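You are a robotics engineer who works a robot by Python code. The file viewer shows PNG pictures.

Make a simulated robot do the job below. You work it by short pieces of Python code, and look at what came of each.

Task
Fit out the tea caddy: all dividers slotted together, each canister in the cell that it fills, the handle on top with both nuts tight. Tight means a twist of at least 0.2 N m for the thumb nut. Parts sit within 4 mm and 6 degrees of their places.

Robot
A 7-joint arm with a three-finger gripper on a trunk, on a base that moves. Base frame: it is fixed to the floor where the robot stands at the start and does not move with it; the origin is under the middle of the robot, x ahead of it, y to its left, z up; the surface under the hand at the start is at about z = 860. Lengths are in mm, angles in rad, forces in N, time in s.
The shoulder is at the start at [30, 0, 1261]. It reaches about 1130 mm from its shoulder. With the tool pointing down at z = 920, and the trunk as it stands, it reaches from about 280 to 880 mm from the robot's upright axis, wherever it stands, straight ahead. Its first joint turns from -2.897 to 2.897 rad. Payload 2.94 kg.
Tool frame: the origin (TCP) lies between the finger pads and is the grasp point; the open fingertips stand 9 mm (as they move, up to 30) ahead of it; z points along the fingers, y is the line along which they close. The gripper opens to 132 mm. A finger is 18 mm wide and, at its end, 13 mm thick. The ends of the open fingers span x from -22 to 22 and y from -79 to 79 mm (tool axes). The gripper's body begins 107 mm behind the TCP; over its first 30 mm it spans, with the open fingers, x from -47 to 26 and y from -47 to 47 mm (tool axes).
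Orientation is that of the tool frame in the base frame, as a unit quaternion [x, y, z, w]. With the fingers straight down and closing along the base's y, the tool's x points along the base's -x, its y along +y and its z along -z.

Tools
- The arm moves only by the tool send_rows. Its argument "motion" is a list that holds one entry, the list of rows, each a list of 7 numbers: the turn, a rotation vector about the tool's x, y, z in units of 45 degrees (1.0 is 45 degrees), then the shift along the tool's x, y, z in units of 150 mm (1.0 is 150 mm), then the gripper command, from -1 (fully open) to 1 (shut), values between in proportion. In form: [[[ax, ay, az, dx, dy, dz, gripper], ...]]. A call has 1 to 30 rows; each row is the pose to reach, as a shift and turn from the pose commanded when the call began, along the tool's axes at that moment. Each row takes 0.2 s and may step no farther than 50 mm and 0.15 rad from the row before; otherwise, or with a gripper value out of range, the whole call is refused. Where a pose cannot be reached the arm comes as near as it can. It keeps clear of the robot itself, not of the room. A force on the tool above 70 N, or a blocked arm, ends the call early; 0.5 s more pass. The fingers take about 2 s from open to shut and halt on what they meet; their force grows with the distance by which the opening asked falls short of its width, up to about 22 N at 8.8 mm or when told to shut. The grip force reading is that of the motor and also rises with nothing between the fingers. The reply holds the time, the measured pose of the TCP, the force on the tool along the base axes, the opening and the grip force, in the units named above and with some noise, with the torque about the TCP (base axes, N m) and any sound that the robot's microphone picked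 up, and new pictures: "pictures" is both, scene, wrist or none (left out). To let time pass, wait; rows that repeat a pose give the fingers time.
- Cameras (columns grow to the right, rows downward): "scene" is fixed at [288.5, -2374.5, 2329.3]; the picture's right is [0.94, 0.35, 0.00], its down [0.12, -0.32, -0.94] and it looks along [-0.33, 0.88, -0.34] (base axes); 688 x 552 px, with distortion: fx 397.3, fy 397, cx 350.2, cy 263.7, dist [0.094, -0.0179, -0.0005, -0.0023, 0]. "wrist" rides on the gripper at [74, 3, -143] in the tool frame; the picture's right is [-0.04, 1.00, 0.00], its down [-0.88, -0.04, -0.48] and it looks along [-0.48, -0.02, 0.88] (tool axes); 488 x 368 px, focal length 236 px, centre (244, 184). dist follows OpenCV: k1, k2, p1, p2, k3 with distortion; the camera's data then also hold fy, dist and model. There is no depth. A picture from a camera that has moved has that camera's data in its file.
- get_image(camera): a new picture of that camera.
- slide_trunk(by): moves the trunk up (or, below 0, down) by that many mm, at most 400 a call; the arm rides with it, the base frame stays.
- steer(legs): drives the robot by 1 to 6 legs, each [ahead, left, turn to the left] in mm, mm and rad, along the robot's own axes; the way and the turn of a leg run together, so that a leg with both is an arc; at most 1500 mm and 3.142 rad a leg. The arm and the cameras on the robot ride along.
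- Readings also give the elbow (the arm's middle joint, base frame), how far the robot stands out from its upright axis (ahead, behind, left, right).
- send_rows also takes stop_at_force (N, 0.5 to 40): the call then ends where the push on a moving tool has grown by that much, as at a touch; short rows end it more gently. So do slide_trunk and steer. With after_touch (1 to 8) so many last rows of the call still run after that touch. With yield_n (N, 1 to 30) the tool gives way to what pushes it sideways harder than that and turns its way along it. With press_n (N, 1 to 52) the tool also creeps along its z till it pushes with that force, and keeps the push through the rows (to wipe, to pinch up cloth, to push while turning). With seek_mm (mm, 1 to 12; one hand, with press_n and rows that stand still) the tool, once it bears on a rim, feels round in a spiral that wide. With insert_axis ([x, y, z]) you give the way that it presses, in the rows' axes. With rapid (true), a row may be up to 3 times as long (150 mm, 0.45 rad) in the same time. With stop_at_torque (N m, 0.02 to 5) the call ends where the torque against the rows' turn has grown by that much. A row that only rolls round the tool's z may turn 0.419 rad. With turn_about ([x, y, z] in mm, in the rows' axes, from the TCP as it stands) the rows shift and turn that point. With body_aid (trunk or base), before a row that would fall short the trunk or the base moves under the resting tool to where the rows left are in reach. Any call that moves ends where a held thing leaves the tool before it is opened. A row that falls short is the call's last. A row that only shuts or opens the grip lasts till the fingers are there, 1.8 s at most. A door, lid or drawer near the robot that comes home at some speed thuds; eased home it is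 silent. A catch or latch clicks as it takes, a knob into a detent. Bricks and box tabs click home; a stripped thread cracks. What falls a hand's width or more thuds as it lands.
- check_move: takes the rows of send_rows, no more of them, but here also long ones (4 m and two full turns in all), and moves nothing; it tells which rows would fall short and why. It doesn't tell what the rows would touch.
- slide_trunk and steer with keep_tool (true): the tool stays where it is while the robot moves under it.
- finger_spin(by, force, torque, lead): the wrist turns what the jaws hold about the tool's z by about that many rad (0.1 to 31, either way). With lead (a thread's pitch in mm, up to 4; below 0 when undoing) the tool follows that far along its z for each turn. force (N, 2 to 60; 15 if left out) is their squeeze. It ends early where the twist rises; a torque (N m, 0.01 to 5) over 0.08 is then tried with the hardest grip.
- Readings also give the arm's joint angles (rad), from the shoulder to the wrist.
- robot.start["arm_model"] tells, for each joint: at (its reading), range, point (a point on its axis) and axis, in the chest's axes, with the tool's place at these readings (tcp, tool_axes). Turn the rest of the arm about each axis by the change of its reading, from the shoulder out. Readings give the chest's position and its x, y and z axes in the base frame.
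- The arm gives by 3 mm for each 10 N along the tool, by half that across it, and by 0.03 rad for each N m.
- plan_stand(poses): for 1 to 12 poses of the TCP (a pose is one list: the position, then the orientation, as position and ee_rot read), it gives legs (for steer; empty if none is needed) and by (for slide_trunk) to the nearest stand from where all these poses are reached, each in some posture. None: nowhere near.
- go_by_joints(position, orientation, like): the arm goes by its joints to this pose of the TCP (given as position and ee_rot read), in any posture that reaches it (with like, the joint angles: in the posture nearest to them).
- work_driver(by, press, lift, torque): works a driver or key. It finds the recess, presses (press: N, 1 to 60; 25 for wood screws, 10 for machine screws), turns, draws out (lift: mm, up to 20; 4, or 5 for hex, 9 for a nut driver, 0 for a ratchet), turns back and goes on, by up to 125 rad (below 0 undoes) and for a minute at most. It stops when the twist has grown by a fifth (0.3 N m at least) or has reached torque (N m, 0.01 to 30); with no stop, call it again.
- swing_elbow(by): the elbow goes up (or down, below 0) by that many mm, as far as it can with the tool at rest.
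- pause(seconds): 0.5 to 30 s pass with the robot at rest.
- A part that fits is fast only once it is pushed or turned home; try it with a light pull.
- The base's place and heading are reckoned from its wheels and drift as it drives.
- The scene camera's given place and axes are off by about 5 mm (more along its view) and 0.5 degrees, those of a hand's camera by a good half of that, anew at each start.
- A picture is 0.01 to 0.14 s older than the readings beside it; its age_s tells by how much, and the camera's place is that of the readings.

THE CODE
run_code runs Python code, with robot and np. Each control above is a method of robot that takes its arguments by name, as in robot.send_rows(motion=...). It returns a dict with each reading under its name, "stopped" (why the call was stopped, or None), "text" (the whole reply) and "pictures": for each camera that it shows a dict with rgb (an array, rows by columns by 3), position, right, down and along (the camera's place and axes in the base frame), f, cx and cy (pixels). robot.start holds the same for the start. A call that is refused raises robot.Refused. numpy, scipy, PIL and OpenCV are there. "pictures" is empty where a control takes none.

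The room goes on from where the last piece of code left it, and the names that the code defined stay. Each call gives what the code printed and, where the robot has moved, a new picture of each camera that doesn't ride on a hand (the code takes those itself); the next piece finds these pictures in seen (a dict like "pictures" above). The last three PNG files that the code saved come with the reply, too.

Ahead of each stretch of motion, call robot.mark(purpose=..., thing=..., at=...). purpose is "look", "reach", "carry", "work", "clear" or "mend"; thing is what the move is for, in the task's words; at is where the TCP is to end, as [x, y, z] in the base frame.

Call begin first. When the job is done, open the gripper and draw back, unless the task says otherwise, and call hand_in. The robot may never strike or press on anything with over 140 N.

Request:
begin()

```text
The code runs in /workdir/runs/start0.
clock: 0.0
position: [496.3, -39.5, 1200.5]
ee_rot: [0.0, 1.0, 0.0, -0.001]
ft_force: [0.5, -0.2, 1.0]
ft_torque: [0.02, -0.04, 0.02]
gripper_width: 131.9
grasp_force: 0.1
joint angles: [0.087, -0.014, 0.339, 1.885, 0.0, 0.93, -0.087]
elbow: [136.2, -8.3, 1685.5]
trunk travel left (down, up): [-325.0, 215.0]
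robot x, y, heading: [0.6, 1.9, -0.001]
stands out: [551.0, 270.0, 274.0, 270.0]
chest position: [4.3, 0.3, 1260.7]
chest axes: [[1.0, 0.0, -0.0035], [0.0, 1.0, -0.0007], [0.0035, 0.0007, 1.0]]
at 0 s; pictures: scene
```

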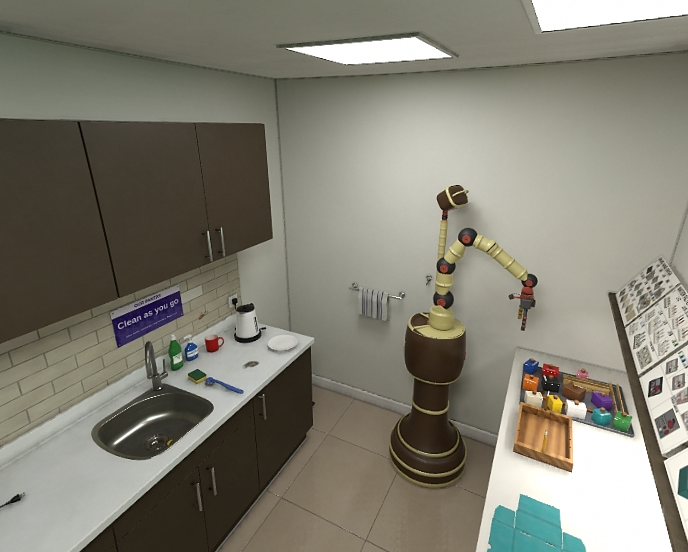

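```python
from PIL import Image
import cv2
print(robot.start.keys())
print(robot.start['arm_model'])
print(robot.start['text'])
s=robot.get_image(camera='scene')
w=robot.get_image(camera='wrist')
print(s['text']); print(w['text'])
S=s['pictures']['scene']; W=w['pictures']['wrist']
print({k:v for k,v in S.items() if k!='rgb'}); print({k:v for k,v in W.items() if k!='rgb'})
im=Image.fromarray(S['rgb']).crop((490,330,660,490)).resize((1190,1120),Image.LANCZOS); im.save('a.png')
im=Image.fromarray(S['rgb']).crop((590,240,688,552)).resize((392,1248),Image.LANCZOS); im.save('b.png')
Image.fromarray(W['rgb']).resize((1464,1104),Image.LANCZOS).save('w.png')
```

```text
dict_keys(['stopped', 'text', 'clock', 'position', 'ee_rot', 'ft_force', 'ft_torque', 'gripper_width', 'grasp_force', 'joint angles', 'elbow', 'trunk travel left (down, up)', 'robot x, y, heading', 'stands out', 'chest position', 'chest axes', 'pictures', 'arm_model'])
{'at': [0.08692, -0.01414, 0.33842, 1.8853, 0.00017, 0.92956, -0.08692], 'range': [[-2.86234, 2.86234], [-1.46608, 2.05949], [-0.45379, 1.65806], [0.03491, 2.56563], [-2.86234, 2.86234], [-2.00713, 2.00713], [-3.00197, 3.00197]], 'point': [[26.2, -0.7, -176.8], [25.6, -0.9, 1.2], [21.7, -0.7, 224.7], [131.3, -10.5, 423.8], [261.8, -21.8, 378.9], [486.8, -41.2, 212.3], [487.2, -41.2, 142.3]], 'axis': [[0.0035, 0.0007, -1.0], [0.0868, 0.9962, 0.001], [0.0868, 0.9962, 0.001], [0.0868, 0.9962, 0.001], [0.8018, -0.0693, -0.5935], [0.0869, 0.9962, 0.0011], [0.0059, 0.0006, -1.0]], 'slides': [False, False, False, False, False, False, False], 'tcp': [488.4, -41.1, -55.7], 'tool_axes': [[-1.0, 0.0, -0.0059], [0.0, 1.0, 0.0006], [0.0059, 0.0006, -1.0]]}
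clock: 0.0
position: [496.3, -39.5, 1200.5]
ee_rot: [0.0, 1.0, 0.0, -0.001]
ft_force: [0.5, -0.2, 1.0]
ft_torque: [0.02, -0.04, 0.02]
gripper_width: 131.9
grasp_force: 0.1
joint angles: [0.087, -0.014, 0.339, 1.885, 0.0, 0.93, -0.087]
elbow: [136.2, -8.3, 1685.5]
trunk travel left (down, up): [-325.0, 215.0]
robot x, y, heading: [0.6, 1.9, -0.001]
stands out: [551.0, 270.0, 274.0, 270.0]
chest position: [4.3, 0.3, 1260.7]
chest axes: [[1.0, 0.0, -0.0035], [0.0, 1.0, -0.0007], [0.0035, 0.0007, 1.0]]
taken
taken
{'position': array([  288.5, -2374.5,  2329.3]), 'right': array([0.9374, 0.3482, 0.    ]), 'down': array([ 0.1201, -0.3232, -0.9387]), 'along': array([-0.3268,  0.8799, -0.3448]), 'f': 397.3, 'cx': 350.2, 'cy': 263.7, 'fy': 397.0, 'dist': array([ 0.094 , -0.0179, -0.0005, -0.0023,  0.    ]), 'model': 'radial', 'age_s': 0.081}
{'position': array([ 423.1,  -36.2, 1343.2]), 'right': array([4.250e-02, 9.991e-01, 1.000e-04]), 'down': array([ 0.8803, -0.0374,  0.473 ]), 'along': array([ 0.4727, -0.02  , -0.8811]), 'f': 236.0, 'cx': 244.0, 'cy': 184.0, 'age_s': 0.052}
at 0 s; pictures: a.png, b.png, w.png
```

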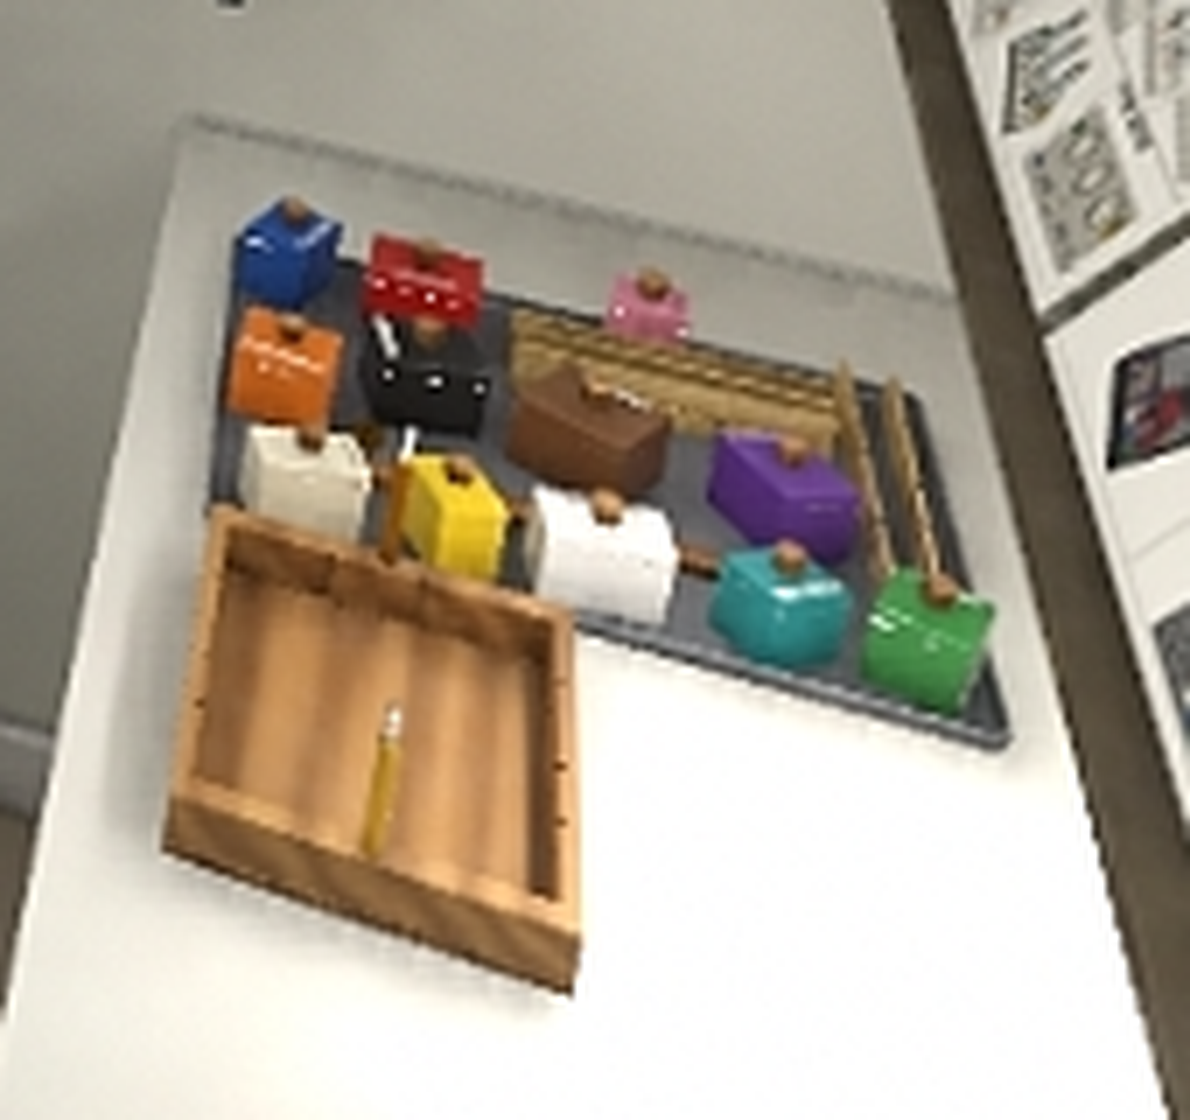

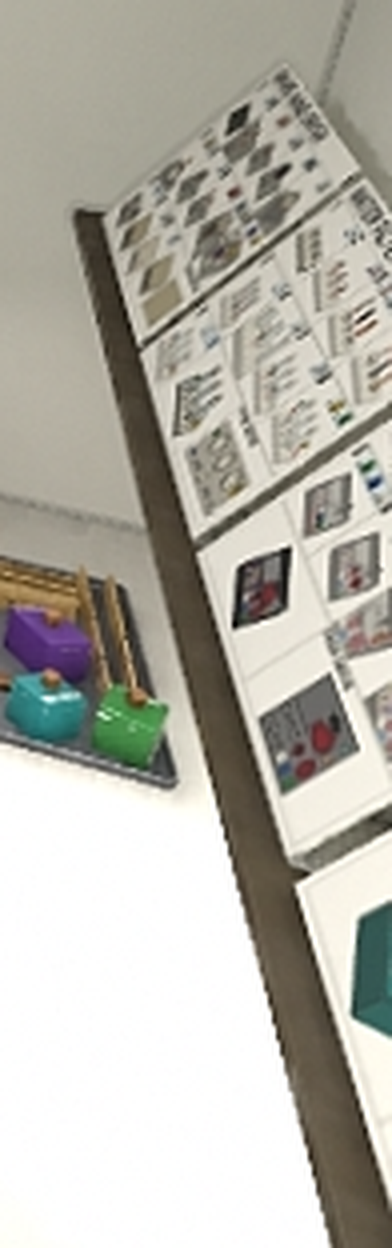

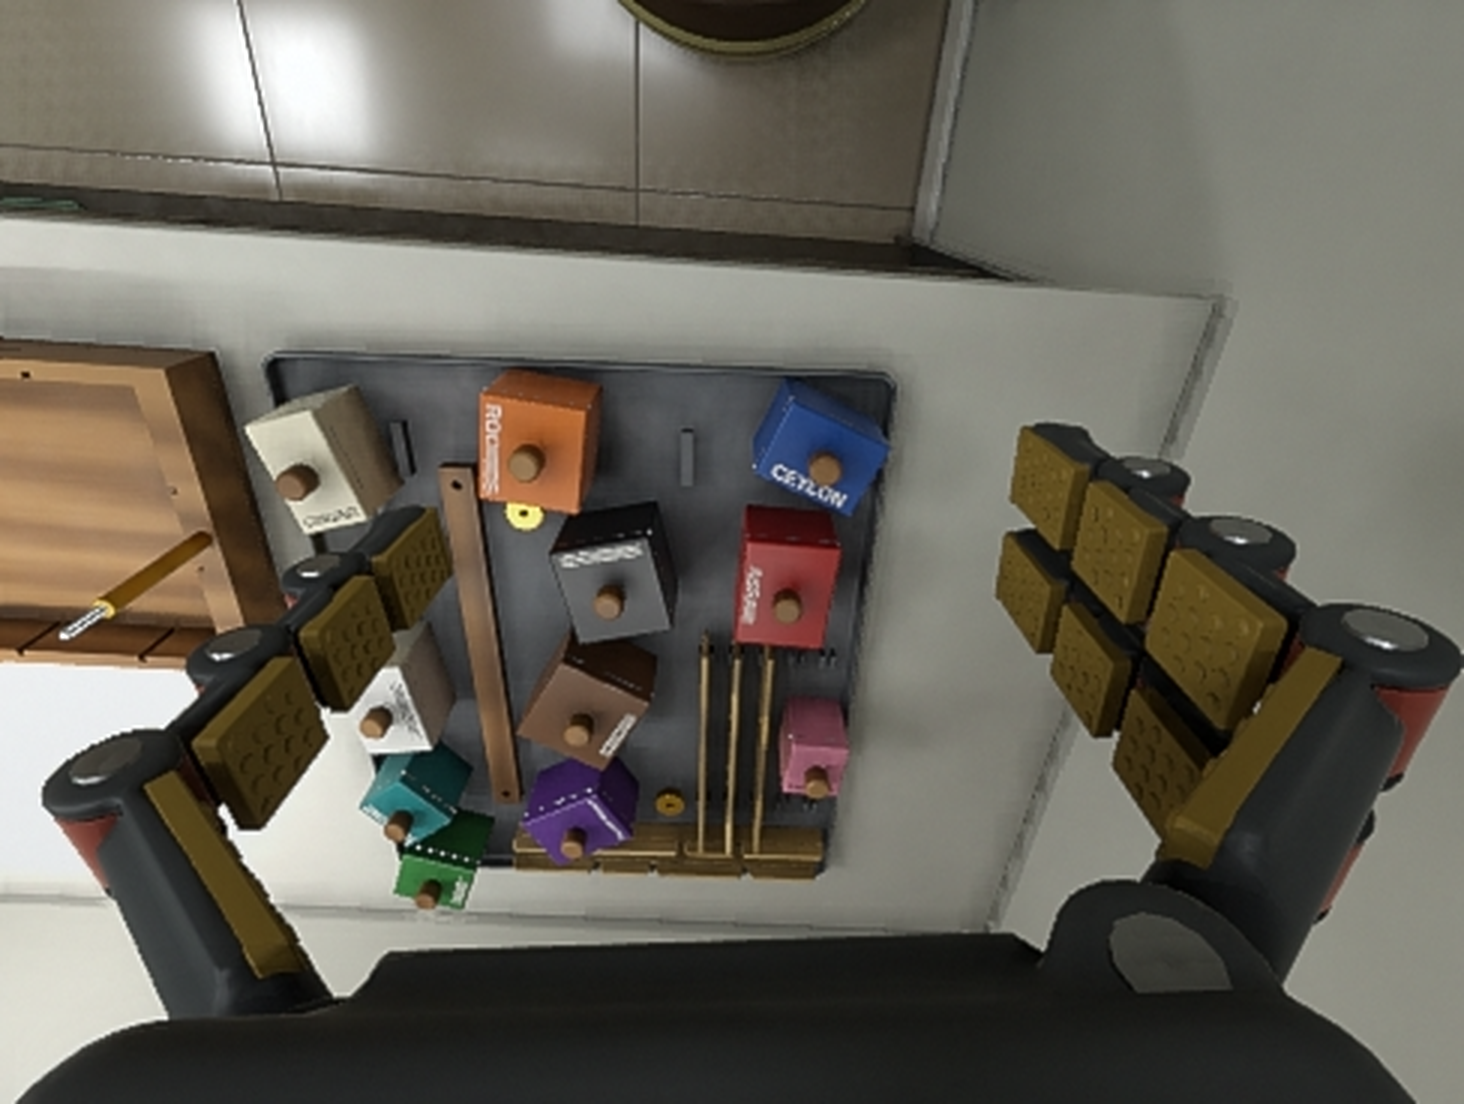

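```python
from scipy.spatial.transform import Rotation as Rot
import pickle
def grab(cam,n=6):
    ps=[robot.get_image(camera=cam)['pictures'][cam] for i in range(n)]
    P=dict(ps[-1]); P['rgb']=np.mean([p['rgb'].astype(float) for p in ps],0).clip(0,255).astype(np.uint8)
    for k in ('position','right','down','along'): P[k]=np.mean([p[k] for p in ps],0)
    return P
def ray(P,u,v):
    if 'dist' in P:
        K=np.array([[P['f'],0,P['cx']],[0,P['fy'],P['cy']],[0,0,1]])
        x,y=cv2.undistortPoints(np.array([[[u,v]]],float),K,np.array(P['dist']))[0,0]
    else: x,y=(u-P['cx'])/P['f'],(v-P['cy'])/P['f']
    return P['right']*x+P['down']*y+P['along']
def bp(P,u,v,z):
    d=ray(P,u,v); return P['position']+d*(z-P['position'][2])/d[2]
def proj(P,X):
    X=np.atleast_2d(X)-P['position']
    c=np.stack([X@P['right'],X@P['down'],X@P['along']],1)
    if 'dist' in P:
        K=np.array([[P['f'],0,P['cx']],[0,P['fy'],P['cy']],[0,0,1]])
        return cv2.projectPoints(c,np.zeros(3),np.zeros(3),K,np.array(P['dist']))[0][:,0]
    return c[:,:2]/c[:,2:]*P['f']+[P['cx'],P['cy']]
def tri(obs):
    A=np.zeros((3,3));b=np.zeros(3)
    for P,u,v in obs:
        d=ray(P,u,v);d=d/np.linalg.norm(d);M=np.eye(3)-np.outer(d,d);A+=M;b+=M@P['position']
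    X=np.linalg.solve(A,b)
    return X,[np.round(proj(P,X)[0]-[u,v],1) for P,u,v in obs]
def crop(P,box,k,name,grid=True,gamma=1.0):
    x0,y0,x1,y1=box
    a=P['rgb'][y0:y1,x0:x1]
    a=(255*(a/255.)**gamma).astype(np.uint8)
    a=cv2.resize(a,None,fx=k,fy=k,interpolation=cv2.INTER_CUBIC)
    if grid:
        st=10 if k>=5 else 20
        for x in range((x0//st+1)*st,x1,st):
            X=int((x-x0+.5)*k); cv2.line(a,(X,0),(X,8),(255,255,0),1); cv2.putText(a,str(x),(X-12,20),0,0.4,(255,255,0),1)
        for y in range((y0//st+1)*st,y1,st):
            Y=int((y-y0+.5)*k); cv2.line(a,(0,Y),(8,Y),(255,255,0),1); cv2.putText(a,str(y),(10,Y+4),0,0.4,(255,255,0),1)
    Image.fromarray(a).save(name)
def ortho(P,z,xr,yr,k=3,name=None,gamma=1.0,st=20):
    # picture: right=+y , down=+x (like wrist camera)
    xs=np.arange(xr[0],xr[1],1/k); ys=np.arange(yr[0],yr[1],1/k)
    YY,XX=np.meshgrid(ys,xs)
    uv=proj(P,np.stack([XX.ravel(),YY.ravel(),np.full(XX.size,z)],1)).astype(np.float32).reshape(XX.shape+(2,))
    a=cv2.remap(P['rgb'],uv[...,0],uv[...,1],cv2.INTER_CUBIC)
    a=(255*(a/255.)**gamma).astype(np.uint8)
    if name:
        b=a.copy()
        for y in range(int(np.ceil(yr[0]/st)*st),int(yr[1]),st):
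            X=int((y-yr[0])*k); cv2.line(b,(X,0),(X,8),(255,255,0),1); cv2.putText(b,str(y),(X-12,20),0,0.4,(255,255,0),1)
        for x in range(int(np.ceil(xr[0]/st)*st),int(xr[1]),st):
            Y=int((x-xr[0])*k); cv2.line(b,(0,Y),(8,Y),(255,255,0),1); cv2.putText(b,str(x),(10,Y+4),0,0.4,(255,255,0),1)
        Image.fromarray(b).save(name)
    return a
S0=grab('scene',12); W0=grab('wrist',12)
crop(W0,(140,110,310,310),7,'a.png',gamma=0.8)
crop(W0,(0,100,160,260),7,'b.png',gamma=0.8)
crop(S0,(505,345,645,480),9,'c.png',gamma=0.9)
```

```text
at 0 s; pictures: a.png, b.png, c.png
```

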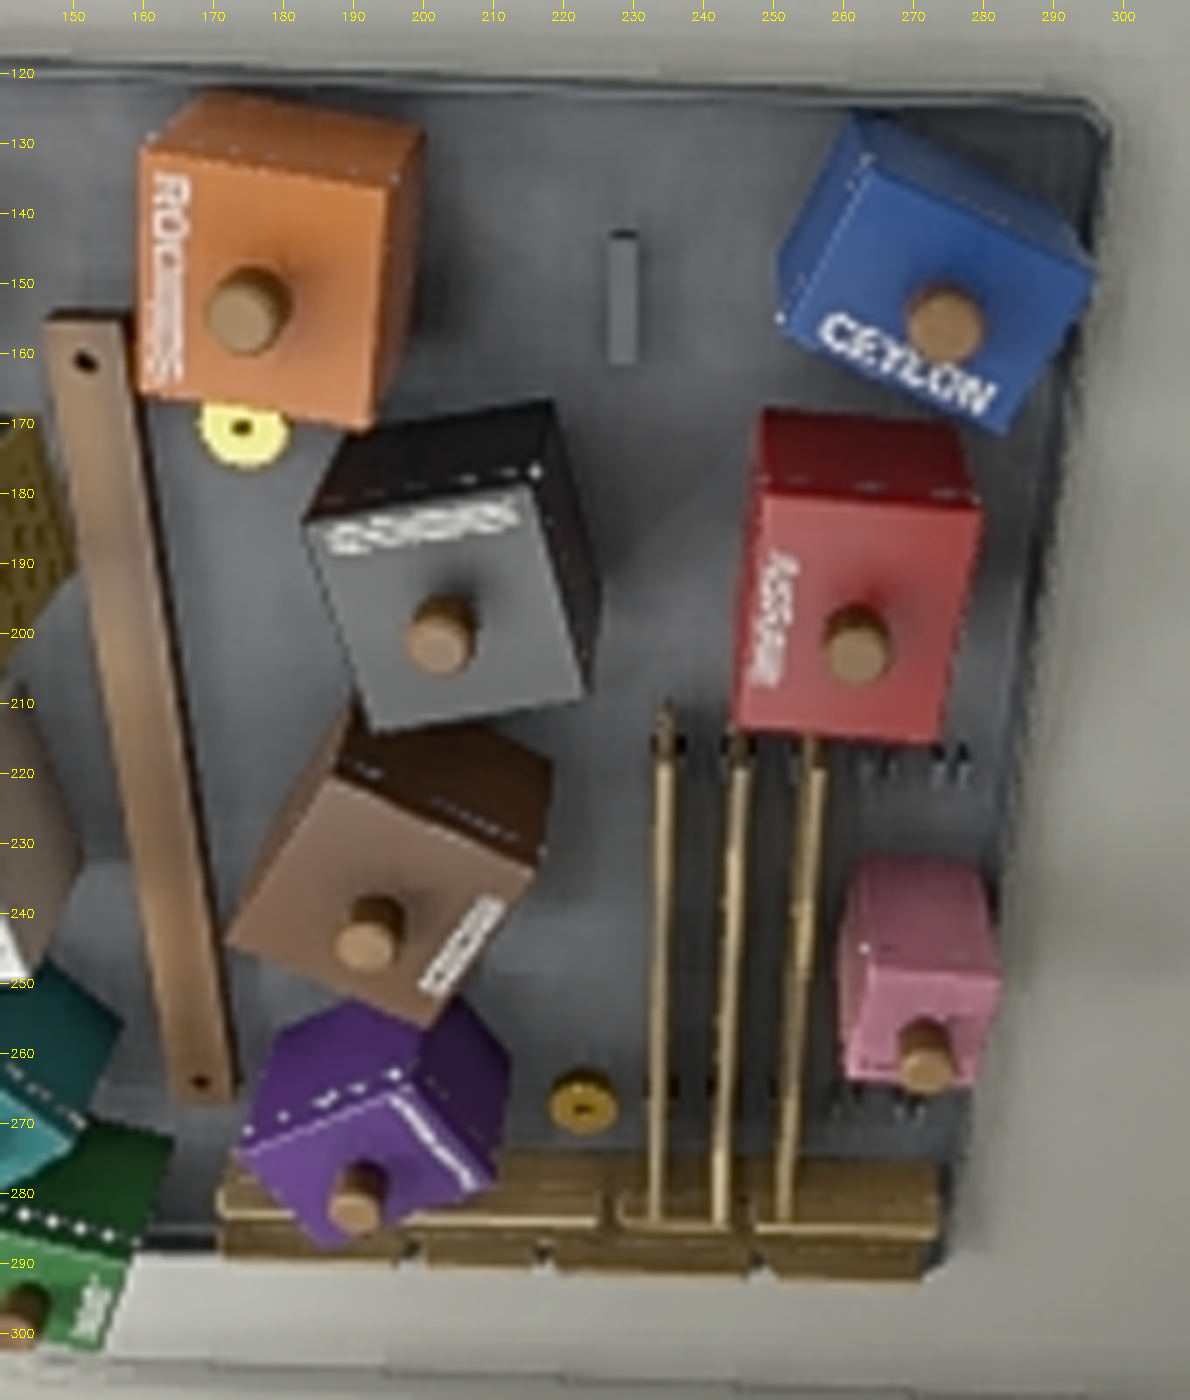

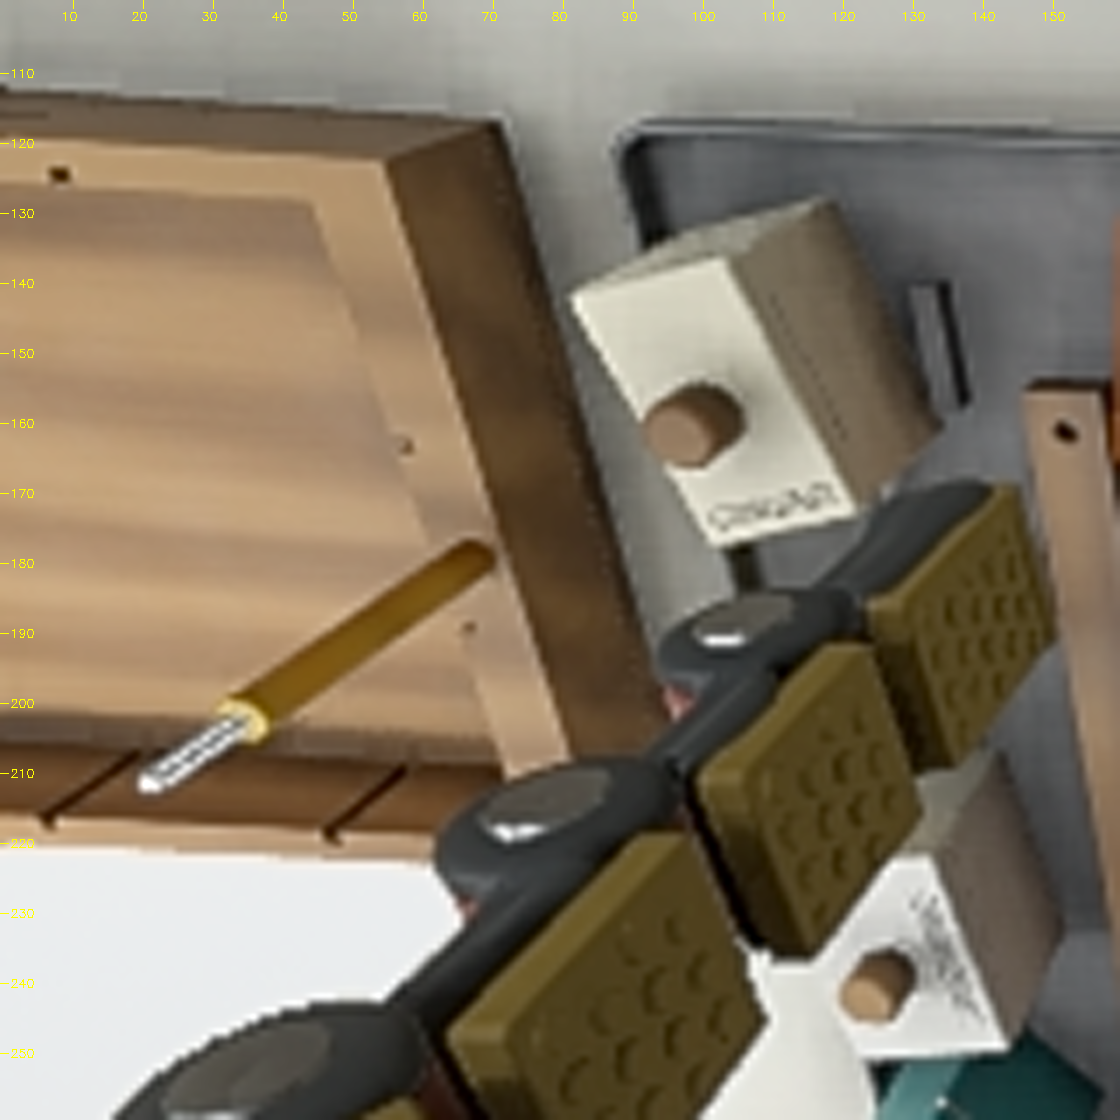

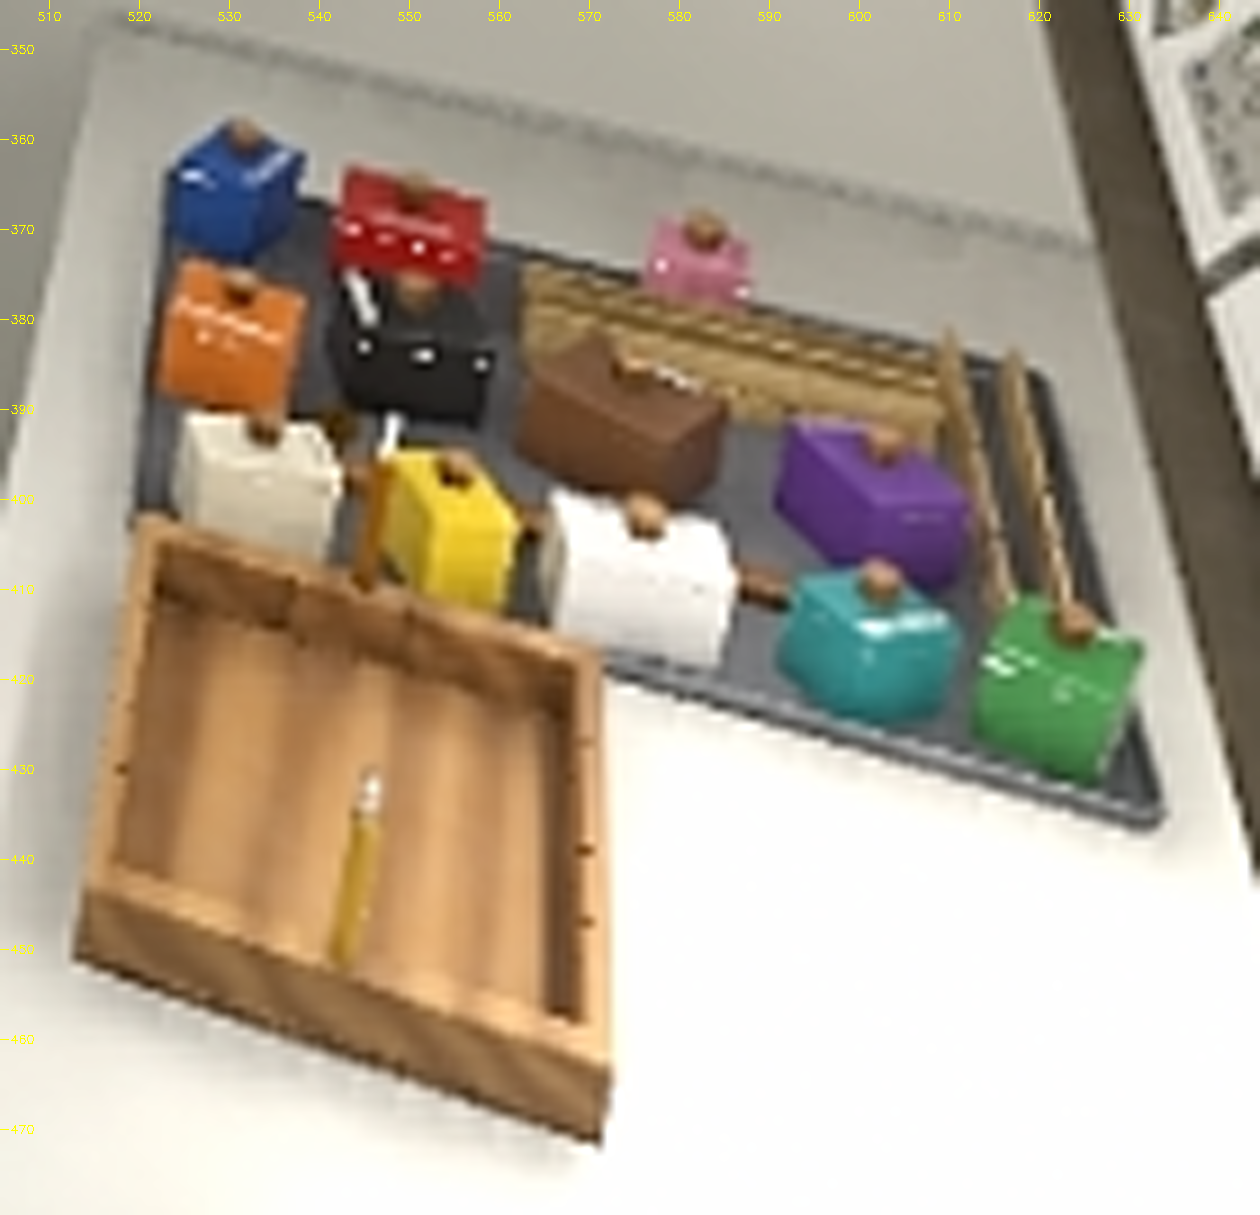

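```python
kn={'blue':((274.5,156),(531.7,358.5)),'red':((261.8,202.7),(550.3,365)),'pink':((271.7,262),(582.8,369)),'orange':((174.7,154.5),(531,375)),'black':((202.5,201),(550.7,376)),'brown':((191.7,244.5),(574.5,384)),'purple':((190.3,282.5),(602.7,393)),'cream':((96.7,161),(534,391)),'white':((124.5,241.5),(576.3,401)),'teal':((132,276),(602.3,408)),'green':((142,299),(624,413)),
'posttop':((21,211.5),(548.5,390.5)),'postshoulder':((34,202.5),(547.5,395.5)),'postbase':((67.5,178.5),(545,409)),'caddycorner':((55,122.5),(520,401.5)),'slot':((8,124.5),(518,430))}
for k,(a,b) in kn.items():
    X,e=tri([(W0,*a),(S0,*b)]); print(k,X.round(1),e)
print(bp(S0,513,451,860),bp(S0,571.5,472,860),bp(S0,633,436,860),bp(W0,71,117,860))
for z in (900,910,920):
    print(z,[bp(S0,*p,z).round(0) for p in [(520,401.5),(571.5,417),(572.5,463),(513.5,443),(545.7,430),(543,451)]])
ortho(W0,865,(330,950),(-330,170),2.2,'a.png',gamma=0.8,st=50)
ortho(S0,910,(300,950),(-620,200),1.6,'b.png',st=50)
```

```text
blue [590.4  14.6 924.6] [array([0. , 0.2]), array([-0.,  0.])]
red [691.8 -10.7 922.1] [array([-0.3, -1.4]), array([ 0.5, -0.2])]
pink [859.8  11.3 926.2] [array([-0.5, -1.6]), array([ 0.6, -0.4])]
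orange [ 577.5 -172.5  927.9] [array([-0. , -0.1]), array([0.1, 0. ])]
black [ 681.9 -134.3  924.8] [array([-0.2, -0.9]), array([ 0.4, -0.1])]
brown [ 793.2 -172.5  930.6] [array([-0.3, -1.3]), array([ 0.6, -0.2])]
purple [ 919.7 -195.7  928.4] [array([-0.4, -1.9]), array([ 0.8, -0.5])]
cream [ 584.  -322.1  928.9] [array([ 0., -0.]), array([0., 0.])]
white [ 780.5 -325.1  929. ] [array([-0.1, -0.9]), array([ 0.4, -0.1])]
teal [ 890.5 -336.7  930.8] [array([-0.1, -1. ]), array([ 0.5, -0.2])]
green [ 980.6 -334.6  929.3] [array([-0.1, -1.1]), array([ 0.5, -0.3])]
posttop [ 633.4 -418.5 1016.8] [array([-0.1, -0.6]), array([ 0.2, -0. ])]
postshoulder [ 633.5 -419.8  987.6] [array([-0.2, -0.9]), array([ 0.4, -0. ])]
postbase [ 632.  -416.1  901. ] [array([0.1, 0.3]), array([-0.1,  0. ])]
caddycorner [ 516.8 -396.5  896.7] [array([0.1, 0.4]), array([-0.1,  0. ])]
slot [ 519.4 -545.1  837.6] [array([-1.5, -4.2]), array([2. , 0.2])]
[ 481.79915121 -723.84003665  860.        ] [ 711.97405873 -750.32808129  860.        ] [1010.4263989  -405.72933117  860.        ] [ 514.28597209 -389.16894819  860.        ]
900 [array([ 517., -401.,  900.]), array([ 748., -428.,  900.]), array([ 711., -741.,  900.]), array([ 480., -718.,  900.]), array([ 623., -573.,  900.]), array([ 600., -718.,  900.])]
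910 [array([ 515., -415.,  910.]), array([ 745., -442.,  910.]), array([ 708., -752.,  910.]), array([ 478., -730.,  910.]), array([ 621., -586.,  910.]), array([ 598., -729.,  910.])]
920 [array([ 514., -429.,  920.]), array([ 742., -455.,  920.]), array([ 705., -764.,  920.]), array([ 477., -741.,  920.]), array([ 618., -599.,  920.]), array([ 596., -741.,  920.])]
at 0 s; pictures: a.png, b.png
```

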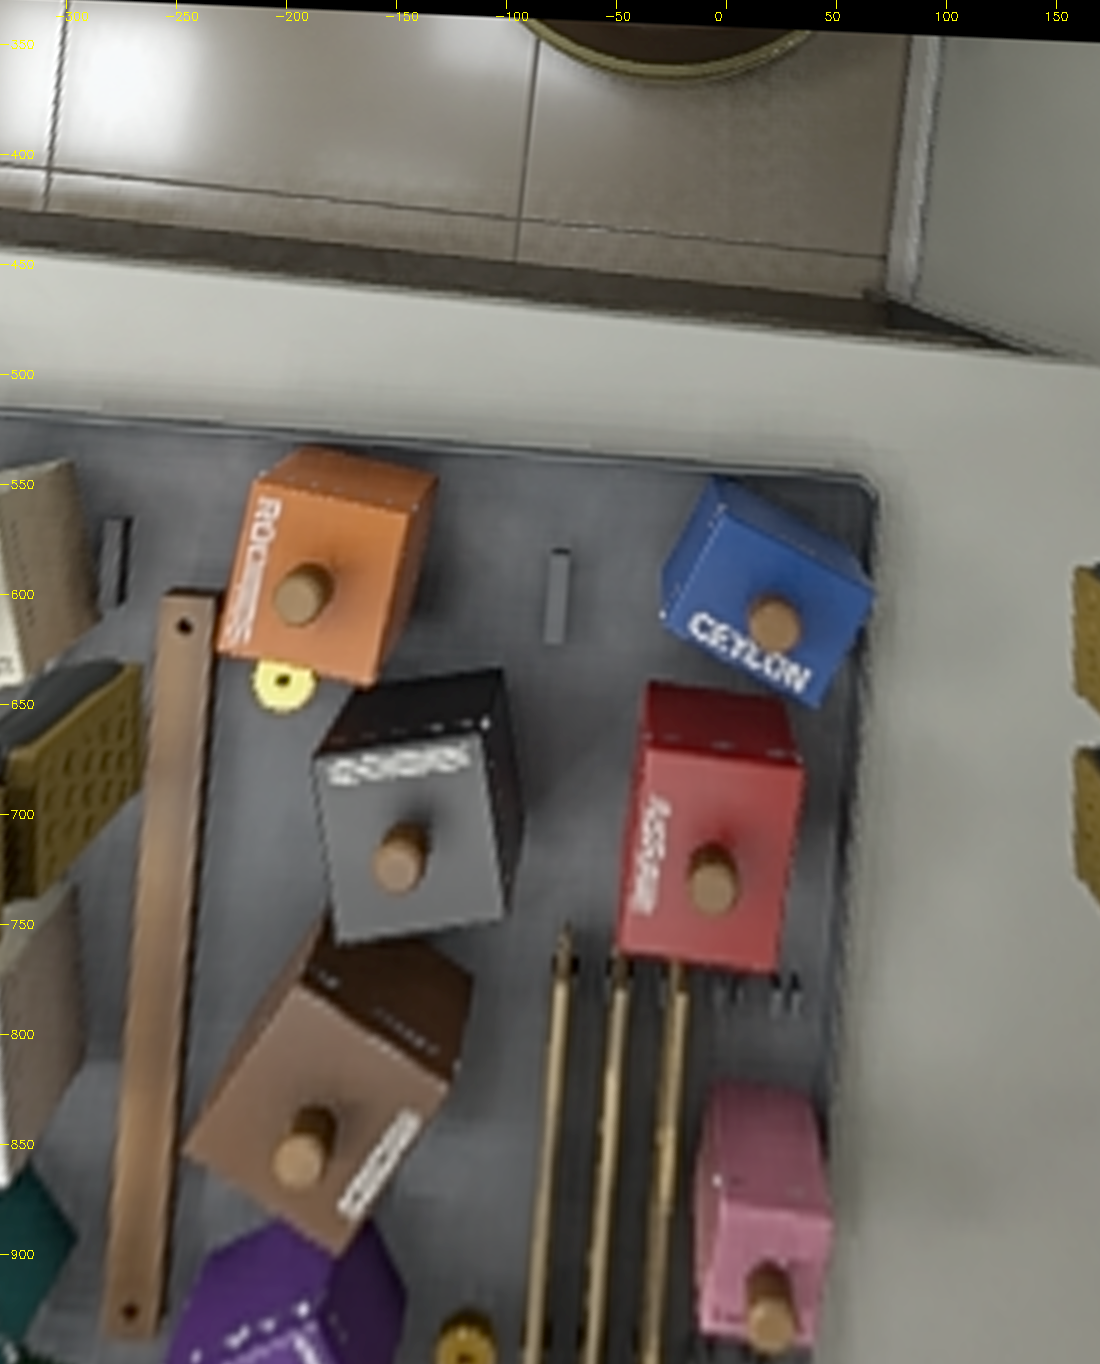

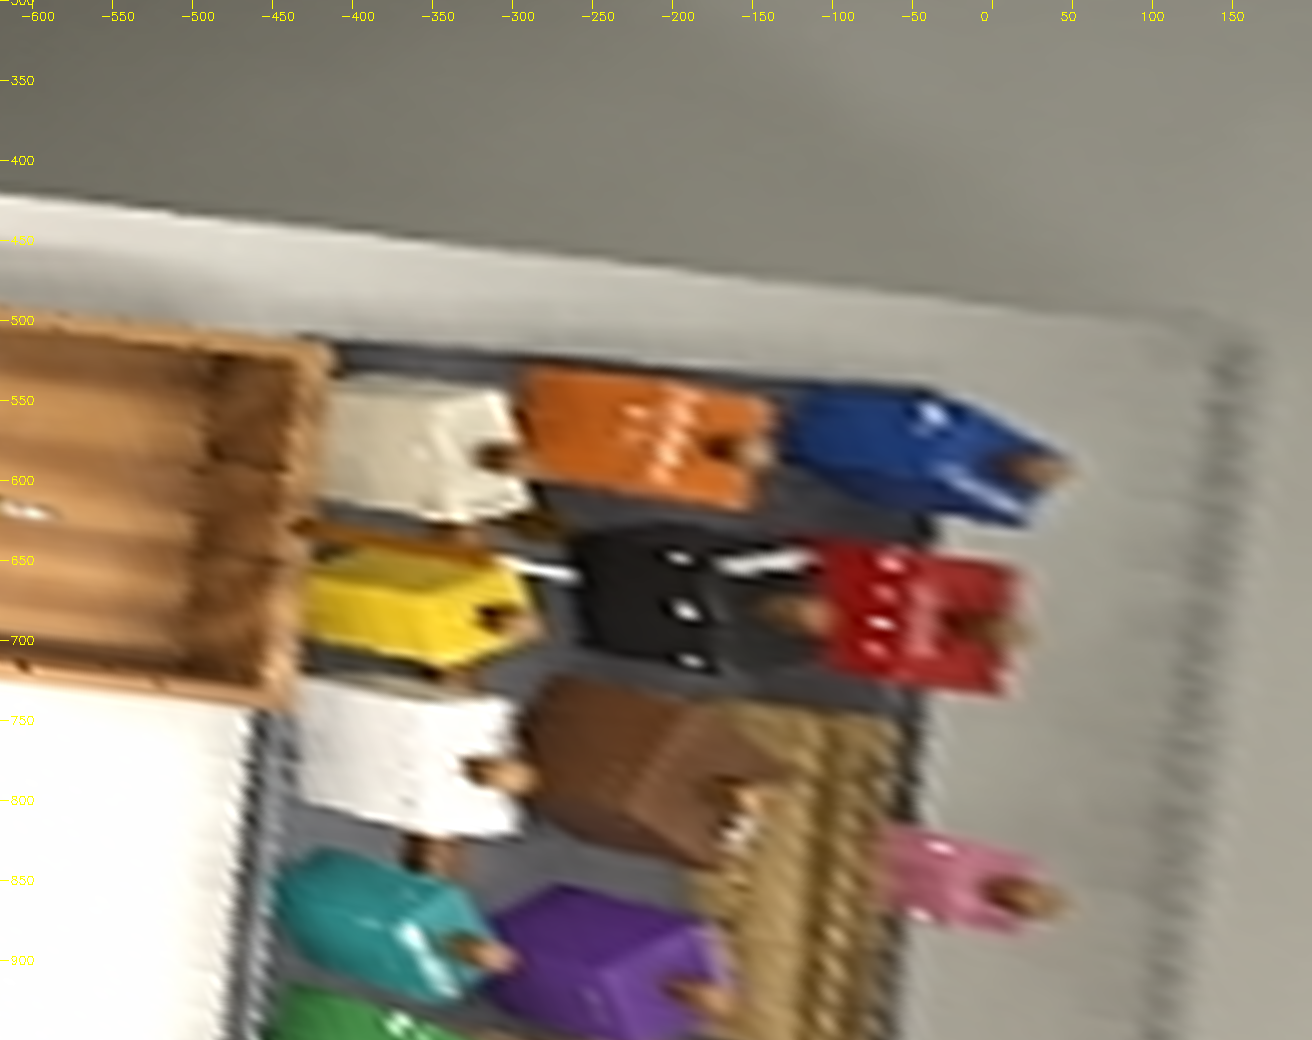

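```python
for z in (840,860):
    e=[bp(W0,*p,z) for p in [(0,72),(150,79.5),(300,92),(405,99)]]
    print(z,'edge',np.round(e))
    print(' wall',np.round([bp(W0,*p,z) for p in [(100,304),(200,307),(331,309)]]))
    print(' scene edge',np.round([bp(S0,*p,z) for p in [(516,347),(500,440),(477,550),(626,372)]]))
# ledge: intersect with side wall plane
a=bp(S0,516,347,860); b=bp(S0,626,372,860); n=np.array([-(b-a)[1],(b-a)[0],0]); n/=np.linalg.norm(n)
for p in [(609,293),(615,293),(662,257),(600,100)]:
    d=ray(S0,*p); t=(a-S0['position'])@n/(d@n); print(p,(S0['position']+t*d).round(0))
crop(S0,(580,240,688,440),5,'a.png')
def Q(yaw):  # tool down; yaw=0: tool x = -base x
    return (Rot.from_euler('z',yaw)*Rot.from_quat([0,1,0,0]))
poses=[[1020,-95,925]+list(Q(np.pi/2).as_quat()),[985,-335,950]+list(Q(0).as_quat()),[590,15,950]+list(Q(0).as_quat()),[690,-710,950]+list(Q(0).as_quat()),[520,-690,950]+list(Q(0).as_quat()),[600,-730,1050]+list(Q(0).as_quat())]
r=robot.plan_stand(poses=poses); print(r['text'])
```

```text
840 edge [[ 428. -507.  840.]
 [ 454. -221.  840.]
 [ 489.   73.  840.]
 [ 511.  287.  840.]]
 wall [[1126. -546.  840.]
 [1155. -215.  840.]
 [1185.  226.  840.]]
 scene edge [[  518.   270.   840.]
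 [  428.  -653.   840.]
 [  354. -1229.   840.]
 [ 1123.   215.   840.]]
860 edge [[ 428. -489.  860.]
 [ 452. -214.  860.]
 [ 486.   69.  860.]
 [ 508.  274.  860.]]
 wall [[1098. -525.  860.]
 [1126. -208.  860.]
 [1155.  216.  860.]]
 scene edge [[  515.   234.   860.]
 [  426.  -676.   860.]
 [  353. -1244.   860.]
 [ 1112.   180.   860.]]
(609, 293) [ 943.  195. 1346.]
(615, 293) [ 970.  193. 1351.]
(662, 257) [1128.  179. 1595.]
(600, 100) [ 698.  218. 2386.]
legs: None
by: None
at 0 s; pictures: scene, a.png
```

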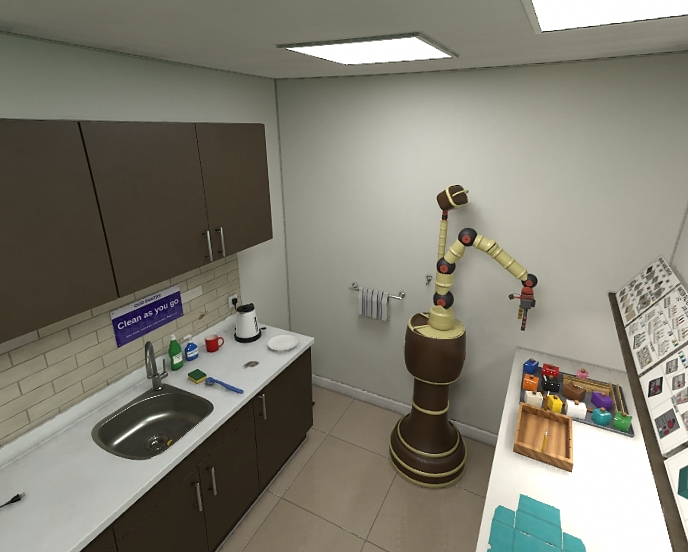

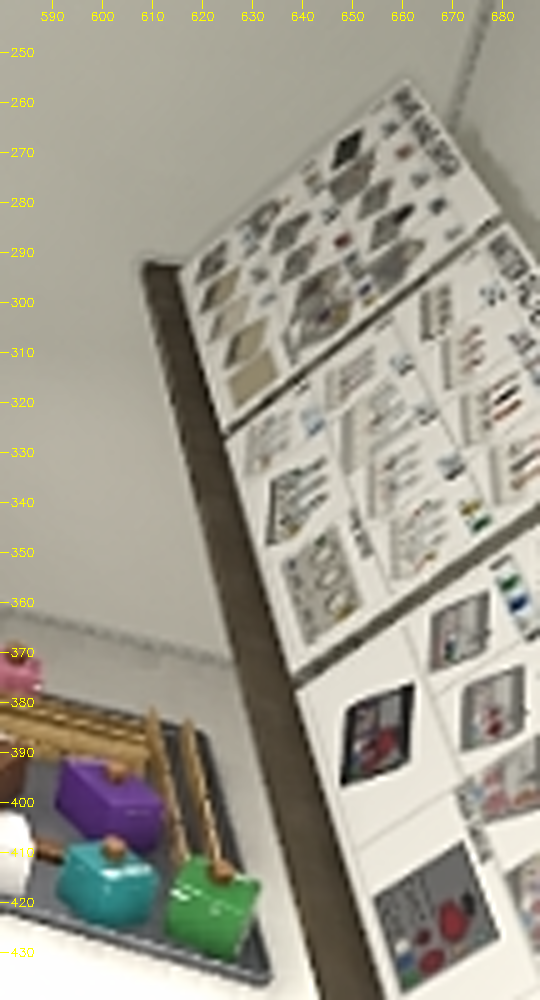

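```python
for p in poses:
    r=robot.plan_stand(poses=[p]); print(np.round(p[:3]),r['text'].replace('\n',' '))
for x in (960,980,1000,1020):
    r=robot.plan_stand(poses=[[x,-95,925]+list(Q(np.pi/2).as_quat())]+poses[2:5]); print(x,r['text'].replace('\n',' '))
for z in (880,890,900,910):
    print(z,[bp(W0,*p,z).round(0) for p in [(171,283),(273,285.5),(171,289),(271,292)]], [bp(S0,*p,z).round(0) for p in [(610,381),(617,383.5)]])
for p in [((273,285.5),(610,381)),((271,292),(617,383.5)),((234.5,219),(563,378)),((297,126),(524,361))]:
    print(tri([(W0,*p[0]),(S0,*p[1])]))
```

```text
[1020  -95  925] legs: None by: None
[ 985 -335  950] legs: [[150.0, -225.0, 0.0]] by: 0.0
[590  15 950] legs: [] by: 0.0
[ 690 -710  950] legs: [[150.0, -300.0, 0.0]] by: 0.0
[ 520 -690  950] legs: [[75.0, -150.0, 0.0]] by: 0.0
[ 600 -730 1050] legs: [[150.0, -225.0, 0.0]] by: 0.0
960 legs: [[150.0, -225.0, 0.0]] by: 0.0
980 legs: [[150.0, -225.0, 0.0]] by: 0.0
1000 legs: [[150.0, -150.0, 0.0]] by: -100.0
1020 legs: None by: None
880 [array([ 985., -270.,  880.]), array([1009.,   23.,  880.]), array([1011., -275.,  880.]), array([1037.,   18.,  880.])] [array([996.,  11., 880.]), array([ 1.027e+03, -1.000e+00,  8.800e+02])]
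890 [array([ 973., -265.,  890.]), array([996.,  22., 890.]), array([ 998., -270.,  890.]), array([1023.,   16.,  890.])] [array([992.,  -6., 890.]), array([1022.,  -17.,  890.])]
900 [array([ 961., -260.,  900.]), array([983.,  20., 900.]), array([ 986., -265.,  900.]), array([1010.,   15.,  900.])] [array([987., -22., 900.]), array([1017.,  -34.,  900.])]
910 [array([ 949., -255.,  910.]), array([971.,  19., 910.]), array([ 973., -259.,  910.]), array([997.,  14., 910.])] [array([982., -39., 910.]), array([1012.,  -50.,  910.])]
(array([1002.20531883,   21.15656834,  878.54802713]), [array([-0.7, -1.9]), array([ 0.8, -0.6])])
(array([1034.95097564,   16.0808376 ,  874.79551951]), [array([-0.7, -1.9]), array([ 0.8, -0.6])])
(array([755.09150651, -73.32713634, 890.84110861]), [array([-0.3, -1.2]), array([ 0.5, -0.2])])
(array([554.11347979,  66.60857533, 864.86491606]), [array([0.1, 1.7]), array([-0.6,  0.1])])
at 0 s; pictures: scene
```

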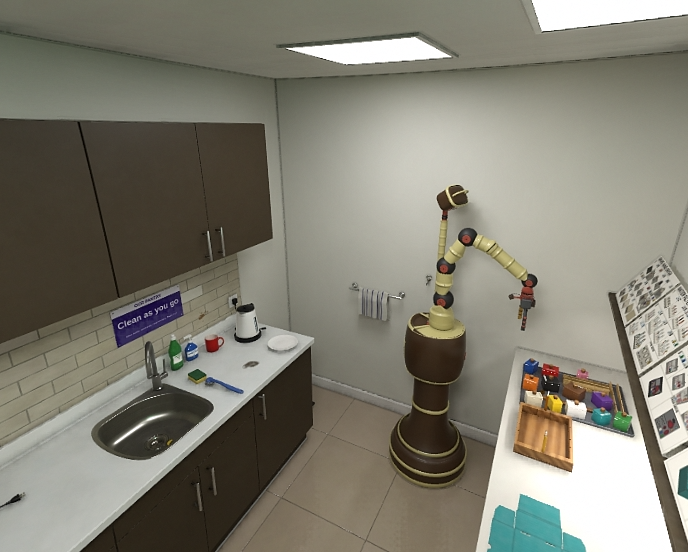

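```python
th=-0.55; d=np.array([152-0.6,-200-1.9])
c,s_=np.cos(-th/2),np.sin(-th/2)
al=np.array([[c,-s_],[s_,c]])@d/(np.sin(th/2)/(th/2)); print(al)
robot.mark(purpose='reach',thing='tea caddy and its parts',at=[555,-493,1200])
r=robot.steer(legs=[[float(al[0]),float(al[1]),th]]); print(r['text'])
last=r
W1=grab('wrist',12)
crop(W1,(0,0,488,368),3,'a.png',gamma=0.8)
```

```text
[ 203.08657696 -155.1495914 ]
clock: 2.7
position: [560.3, -494.5, 1198.6]
ee_rot: [0.267, 0.964, -0.001, -0.002]
ft_force: [-0.2, -1.4, 0.3]
ft_torque: [0.02, -0.01, -0.02]
gripper_width: 131.9
grasp_force: 0.2
joint angles: [0.086, -0.012, 0.339, 1.883, -0.002, 0.932, -0.086]
elbow: [265.7, -286.9, 1684.7]
trunk travel left (down, up): [-325.0, 215.0]
robot x, y, heading: [152.7, -205.3, -0.536]
stands out: [552.0, 298.0, 273.0, 270.0]
chest position: [158.4, -208.2, 1260.8]
chest axes: [[0.858, -0.5137, -0.0039], [0.5137, 0.858, -0.0004], [0.0035, -0.0017, 1.0]]
at 3 s; pictures: scene, a.png
```

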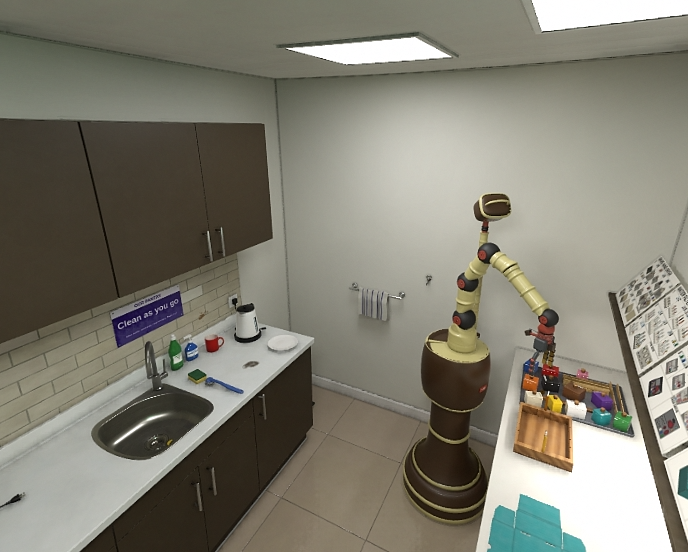

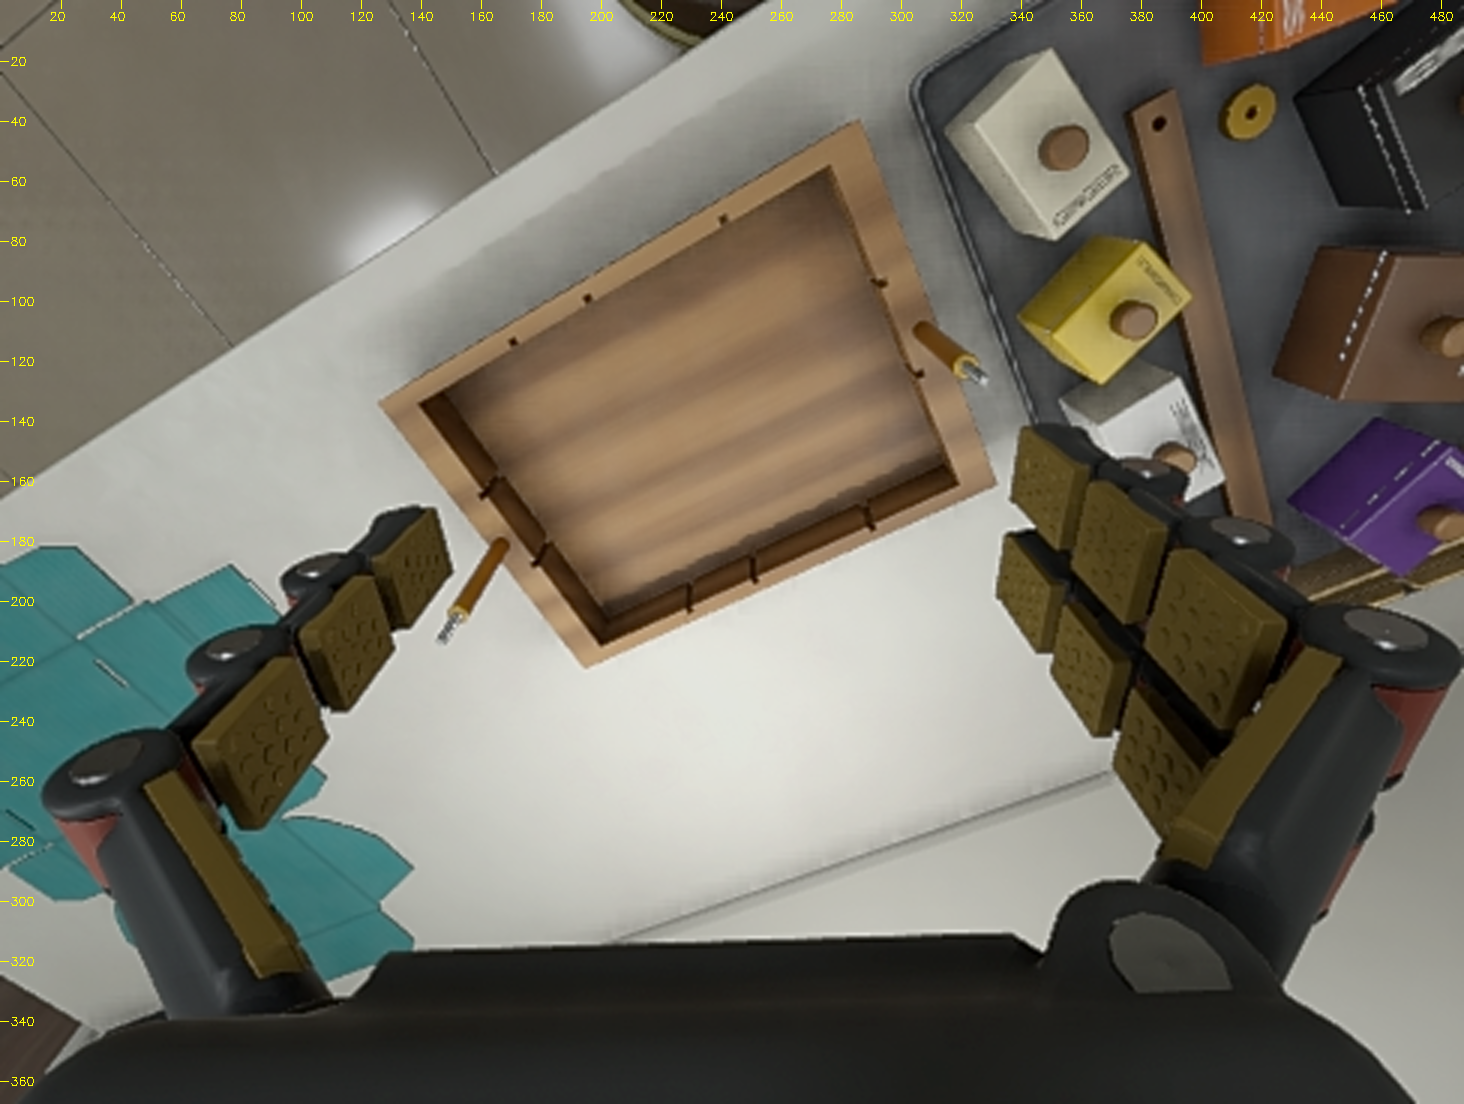

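```python
crop(W1,(115,30,345,230),6,'a.png',gamma=0.8)
for k,a,b in [('corner',(54.7,122.3),(286,40.3)),('inner',(44.3,128.2),(276.3,54.8)),('slot',(8,124.5),(240.7,72.5)),('posttop',(21,211.5),(327.5,126.5)),('postsh',(34,202.5),(321.5,122)),('cream',(96.7,161),(354.7,48.7)),('hole',(151.7,161),(386.3,41)),('nut',(174,170.7),(416.7,37.3)),('sl1',(57.5,163),(293.7,94)),('sl2',(66.5,189),(305.7,124.3))]:
    X,e=tri([(W0,*a),(W1,*b)]); print(k,X.round(1),e)
ortho(W1,900,(460,780),(-780,-370),3.2,'b.png',gamma=0.8)
```

```text
corner [ 514.2 -388.2  907.3] [array([0.2, 0.4]), array([-0.3, -0.4])]
inner [ 523.5 -411.   908.6] [array([0.1, 0.2]), array([-0.2, -0.2])]
slot [ 513.5 -473.4  910. ] [array([0.1, 0.1]), array([-0.1, -0.1])]
posttop [ 628.6 -407.6 1026.5] [array([0.1, 0.2]), array([-0.2, -0.2])]
postsh [ 628.9 -408.   999.1] [array([0.1, 0.2]), array([-0.2, -0.2])]
cream [ 579.2 -313.6  941.3] [array([-0. , -0.1]), array([0.1, 0.1])]
hole [ 610.4 -241.6  875.2] [array([0.1, 0.2]), array([-0.2, -0.2])]
nut [ 633.7 -197.7  876.6] [array([-0. , -0.1]), array([0.1, 0.2])]
sl1 [ 592.6 -415.4  908.9] [array([-0. , -0.1]), array([0. , 0.1])]
sl2 [ 651.9 -421.5  908.5] [array([-0. , -0.2]), array([0.1, 0.2])]
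at 3 s; pictures: a.png, b.png
```

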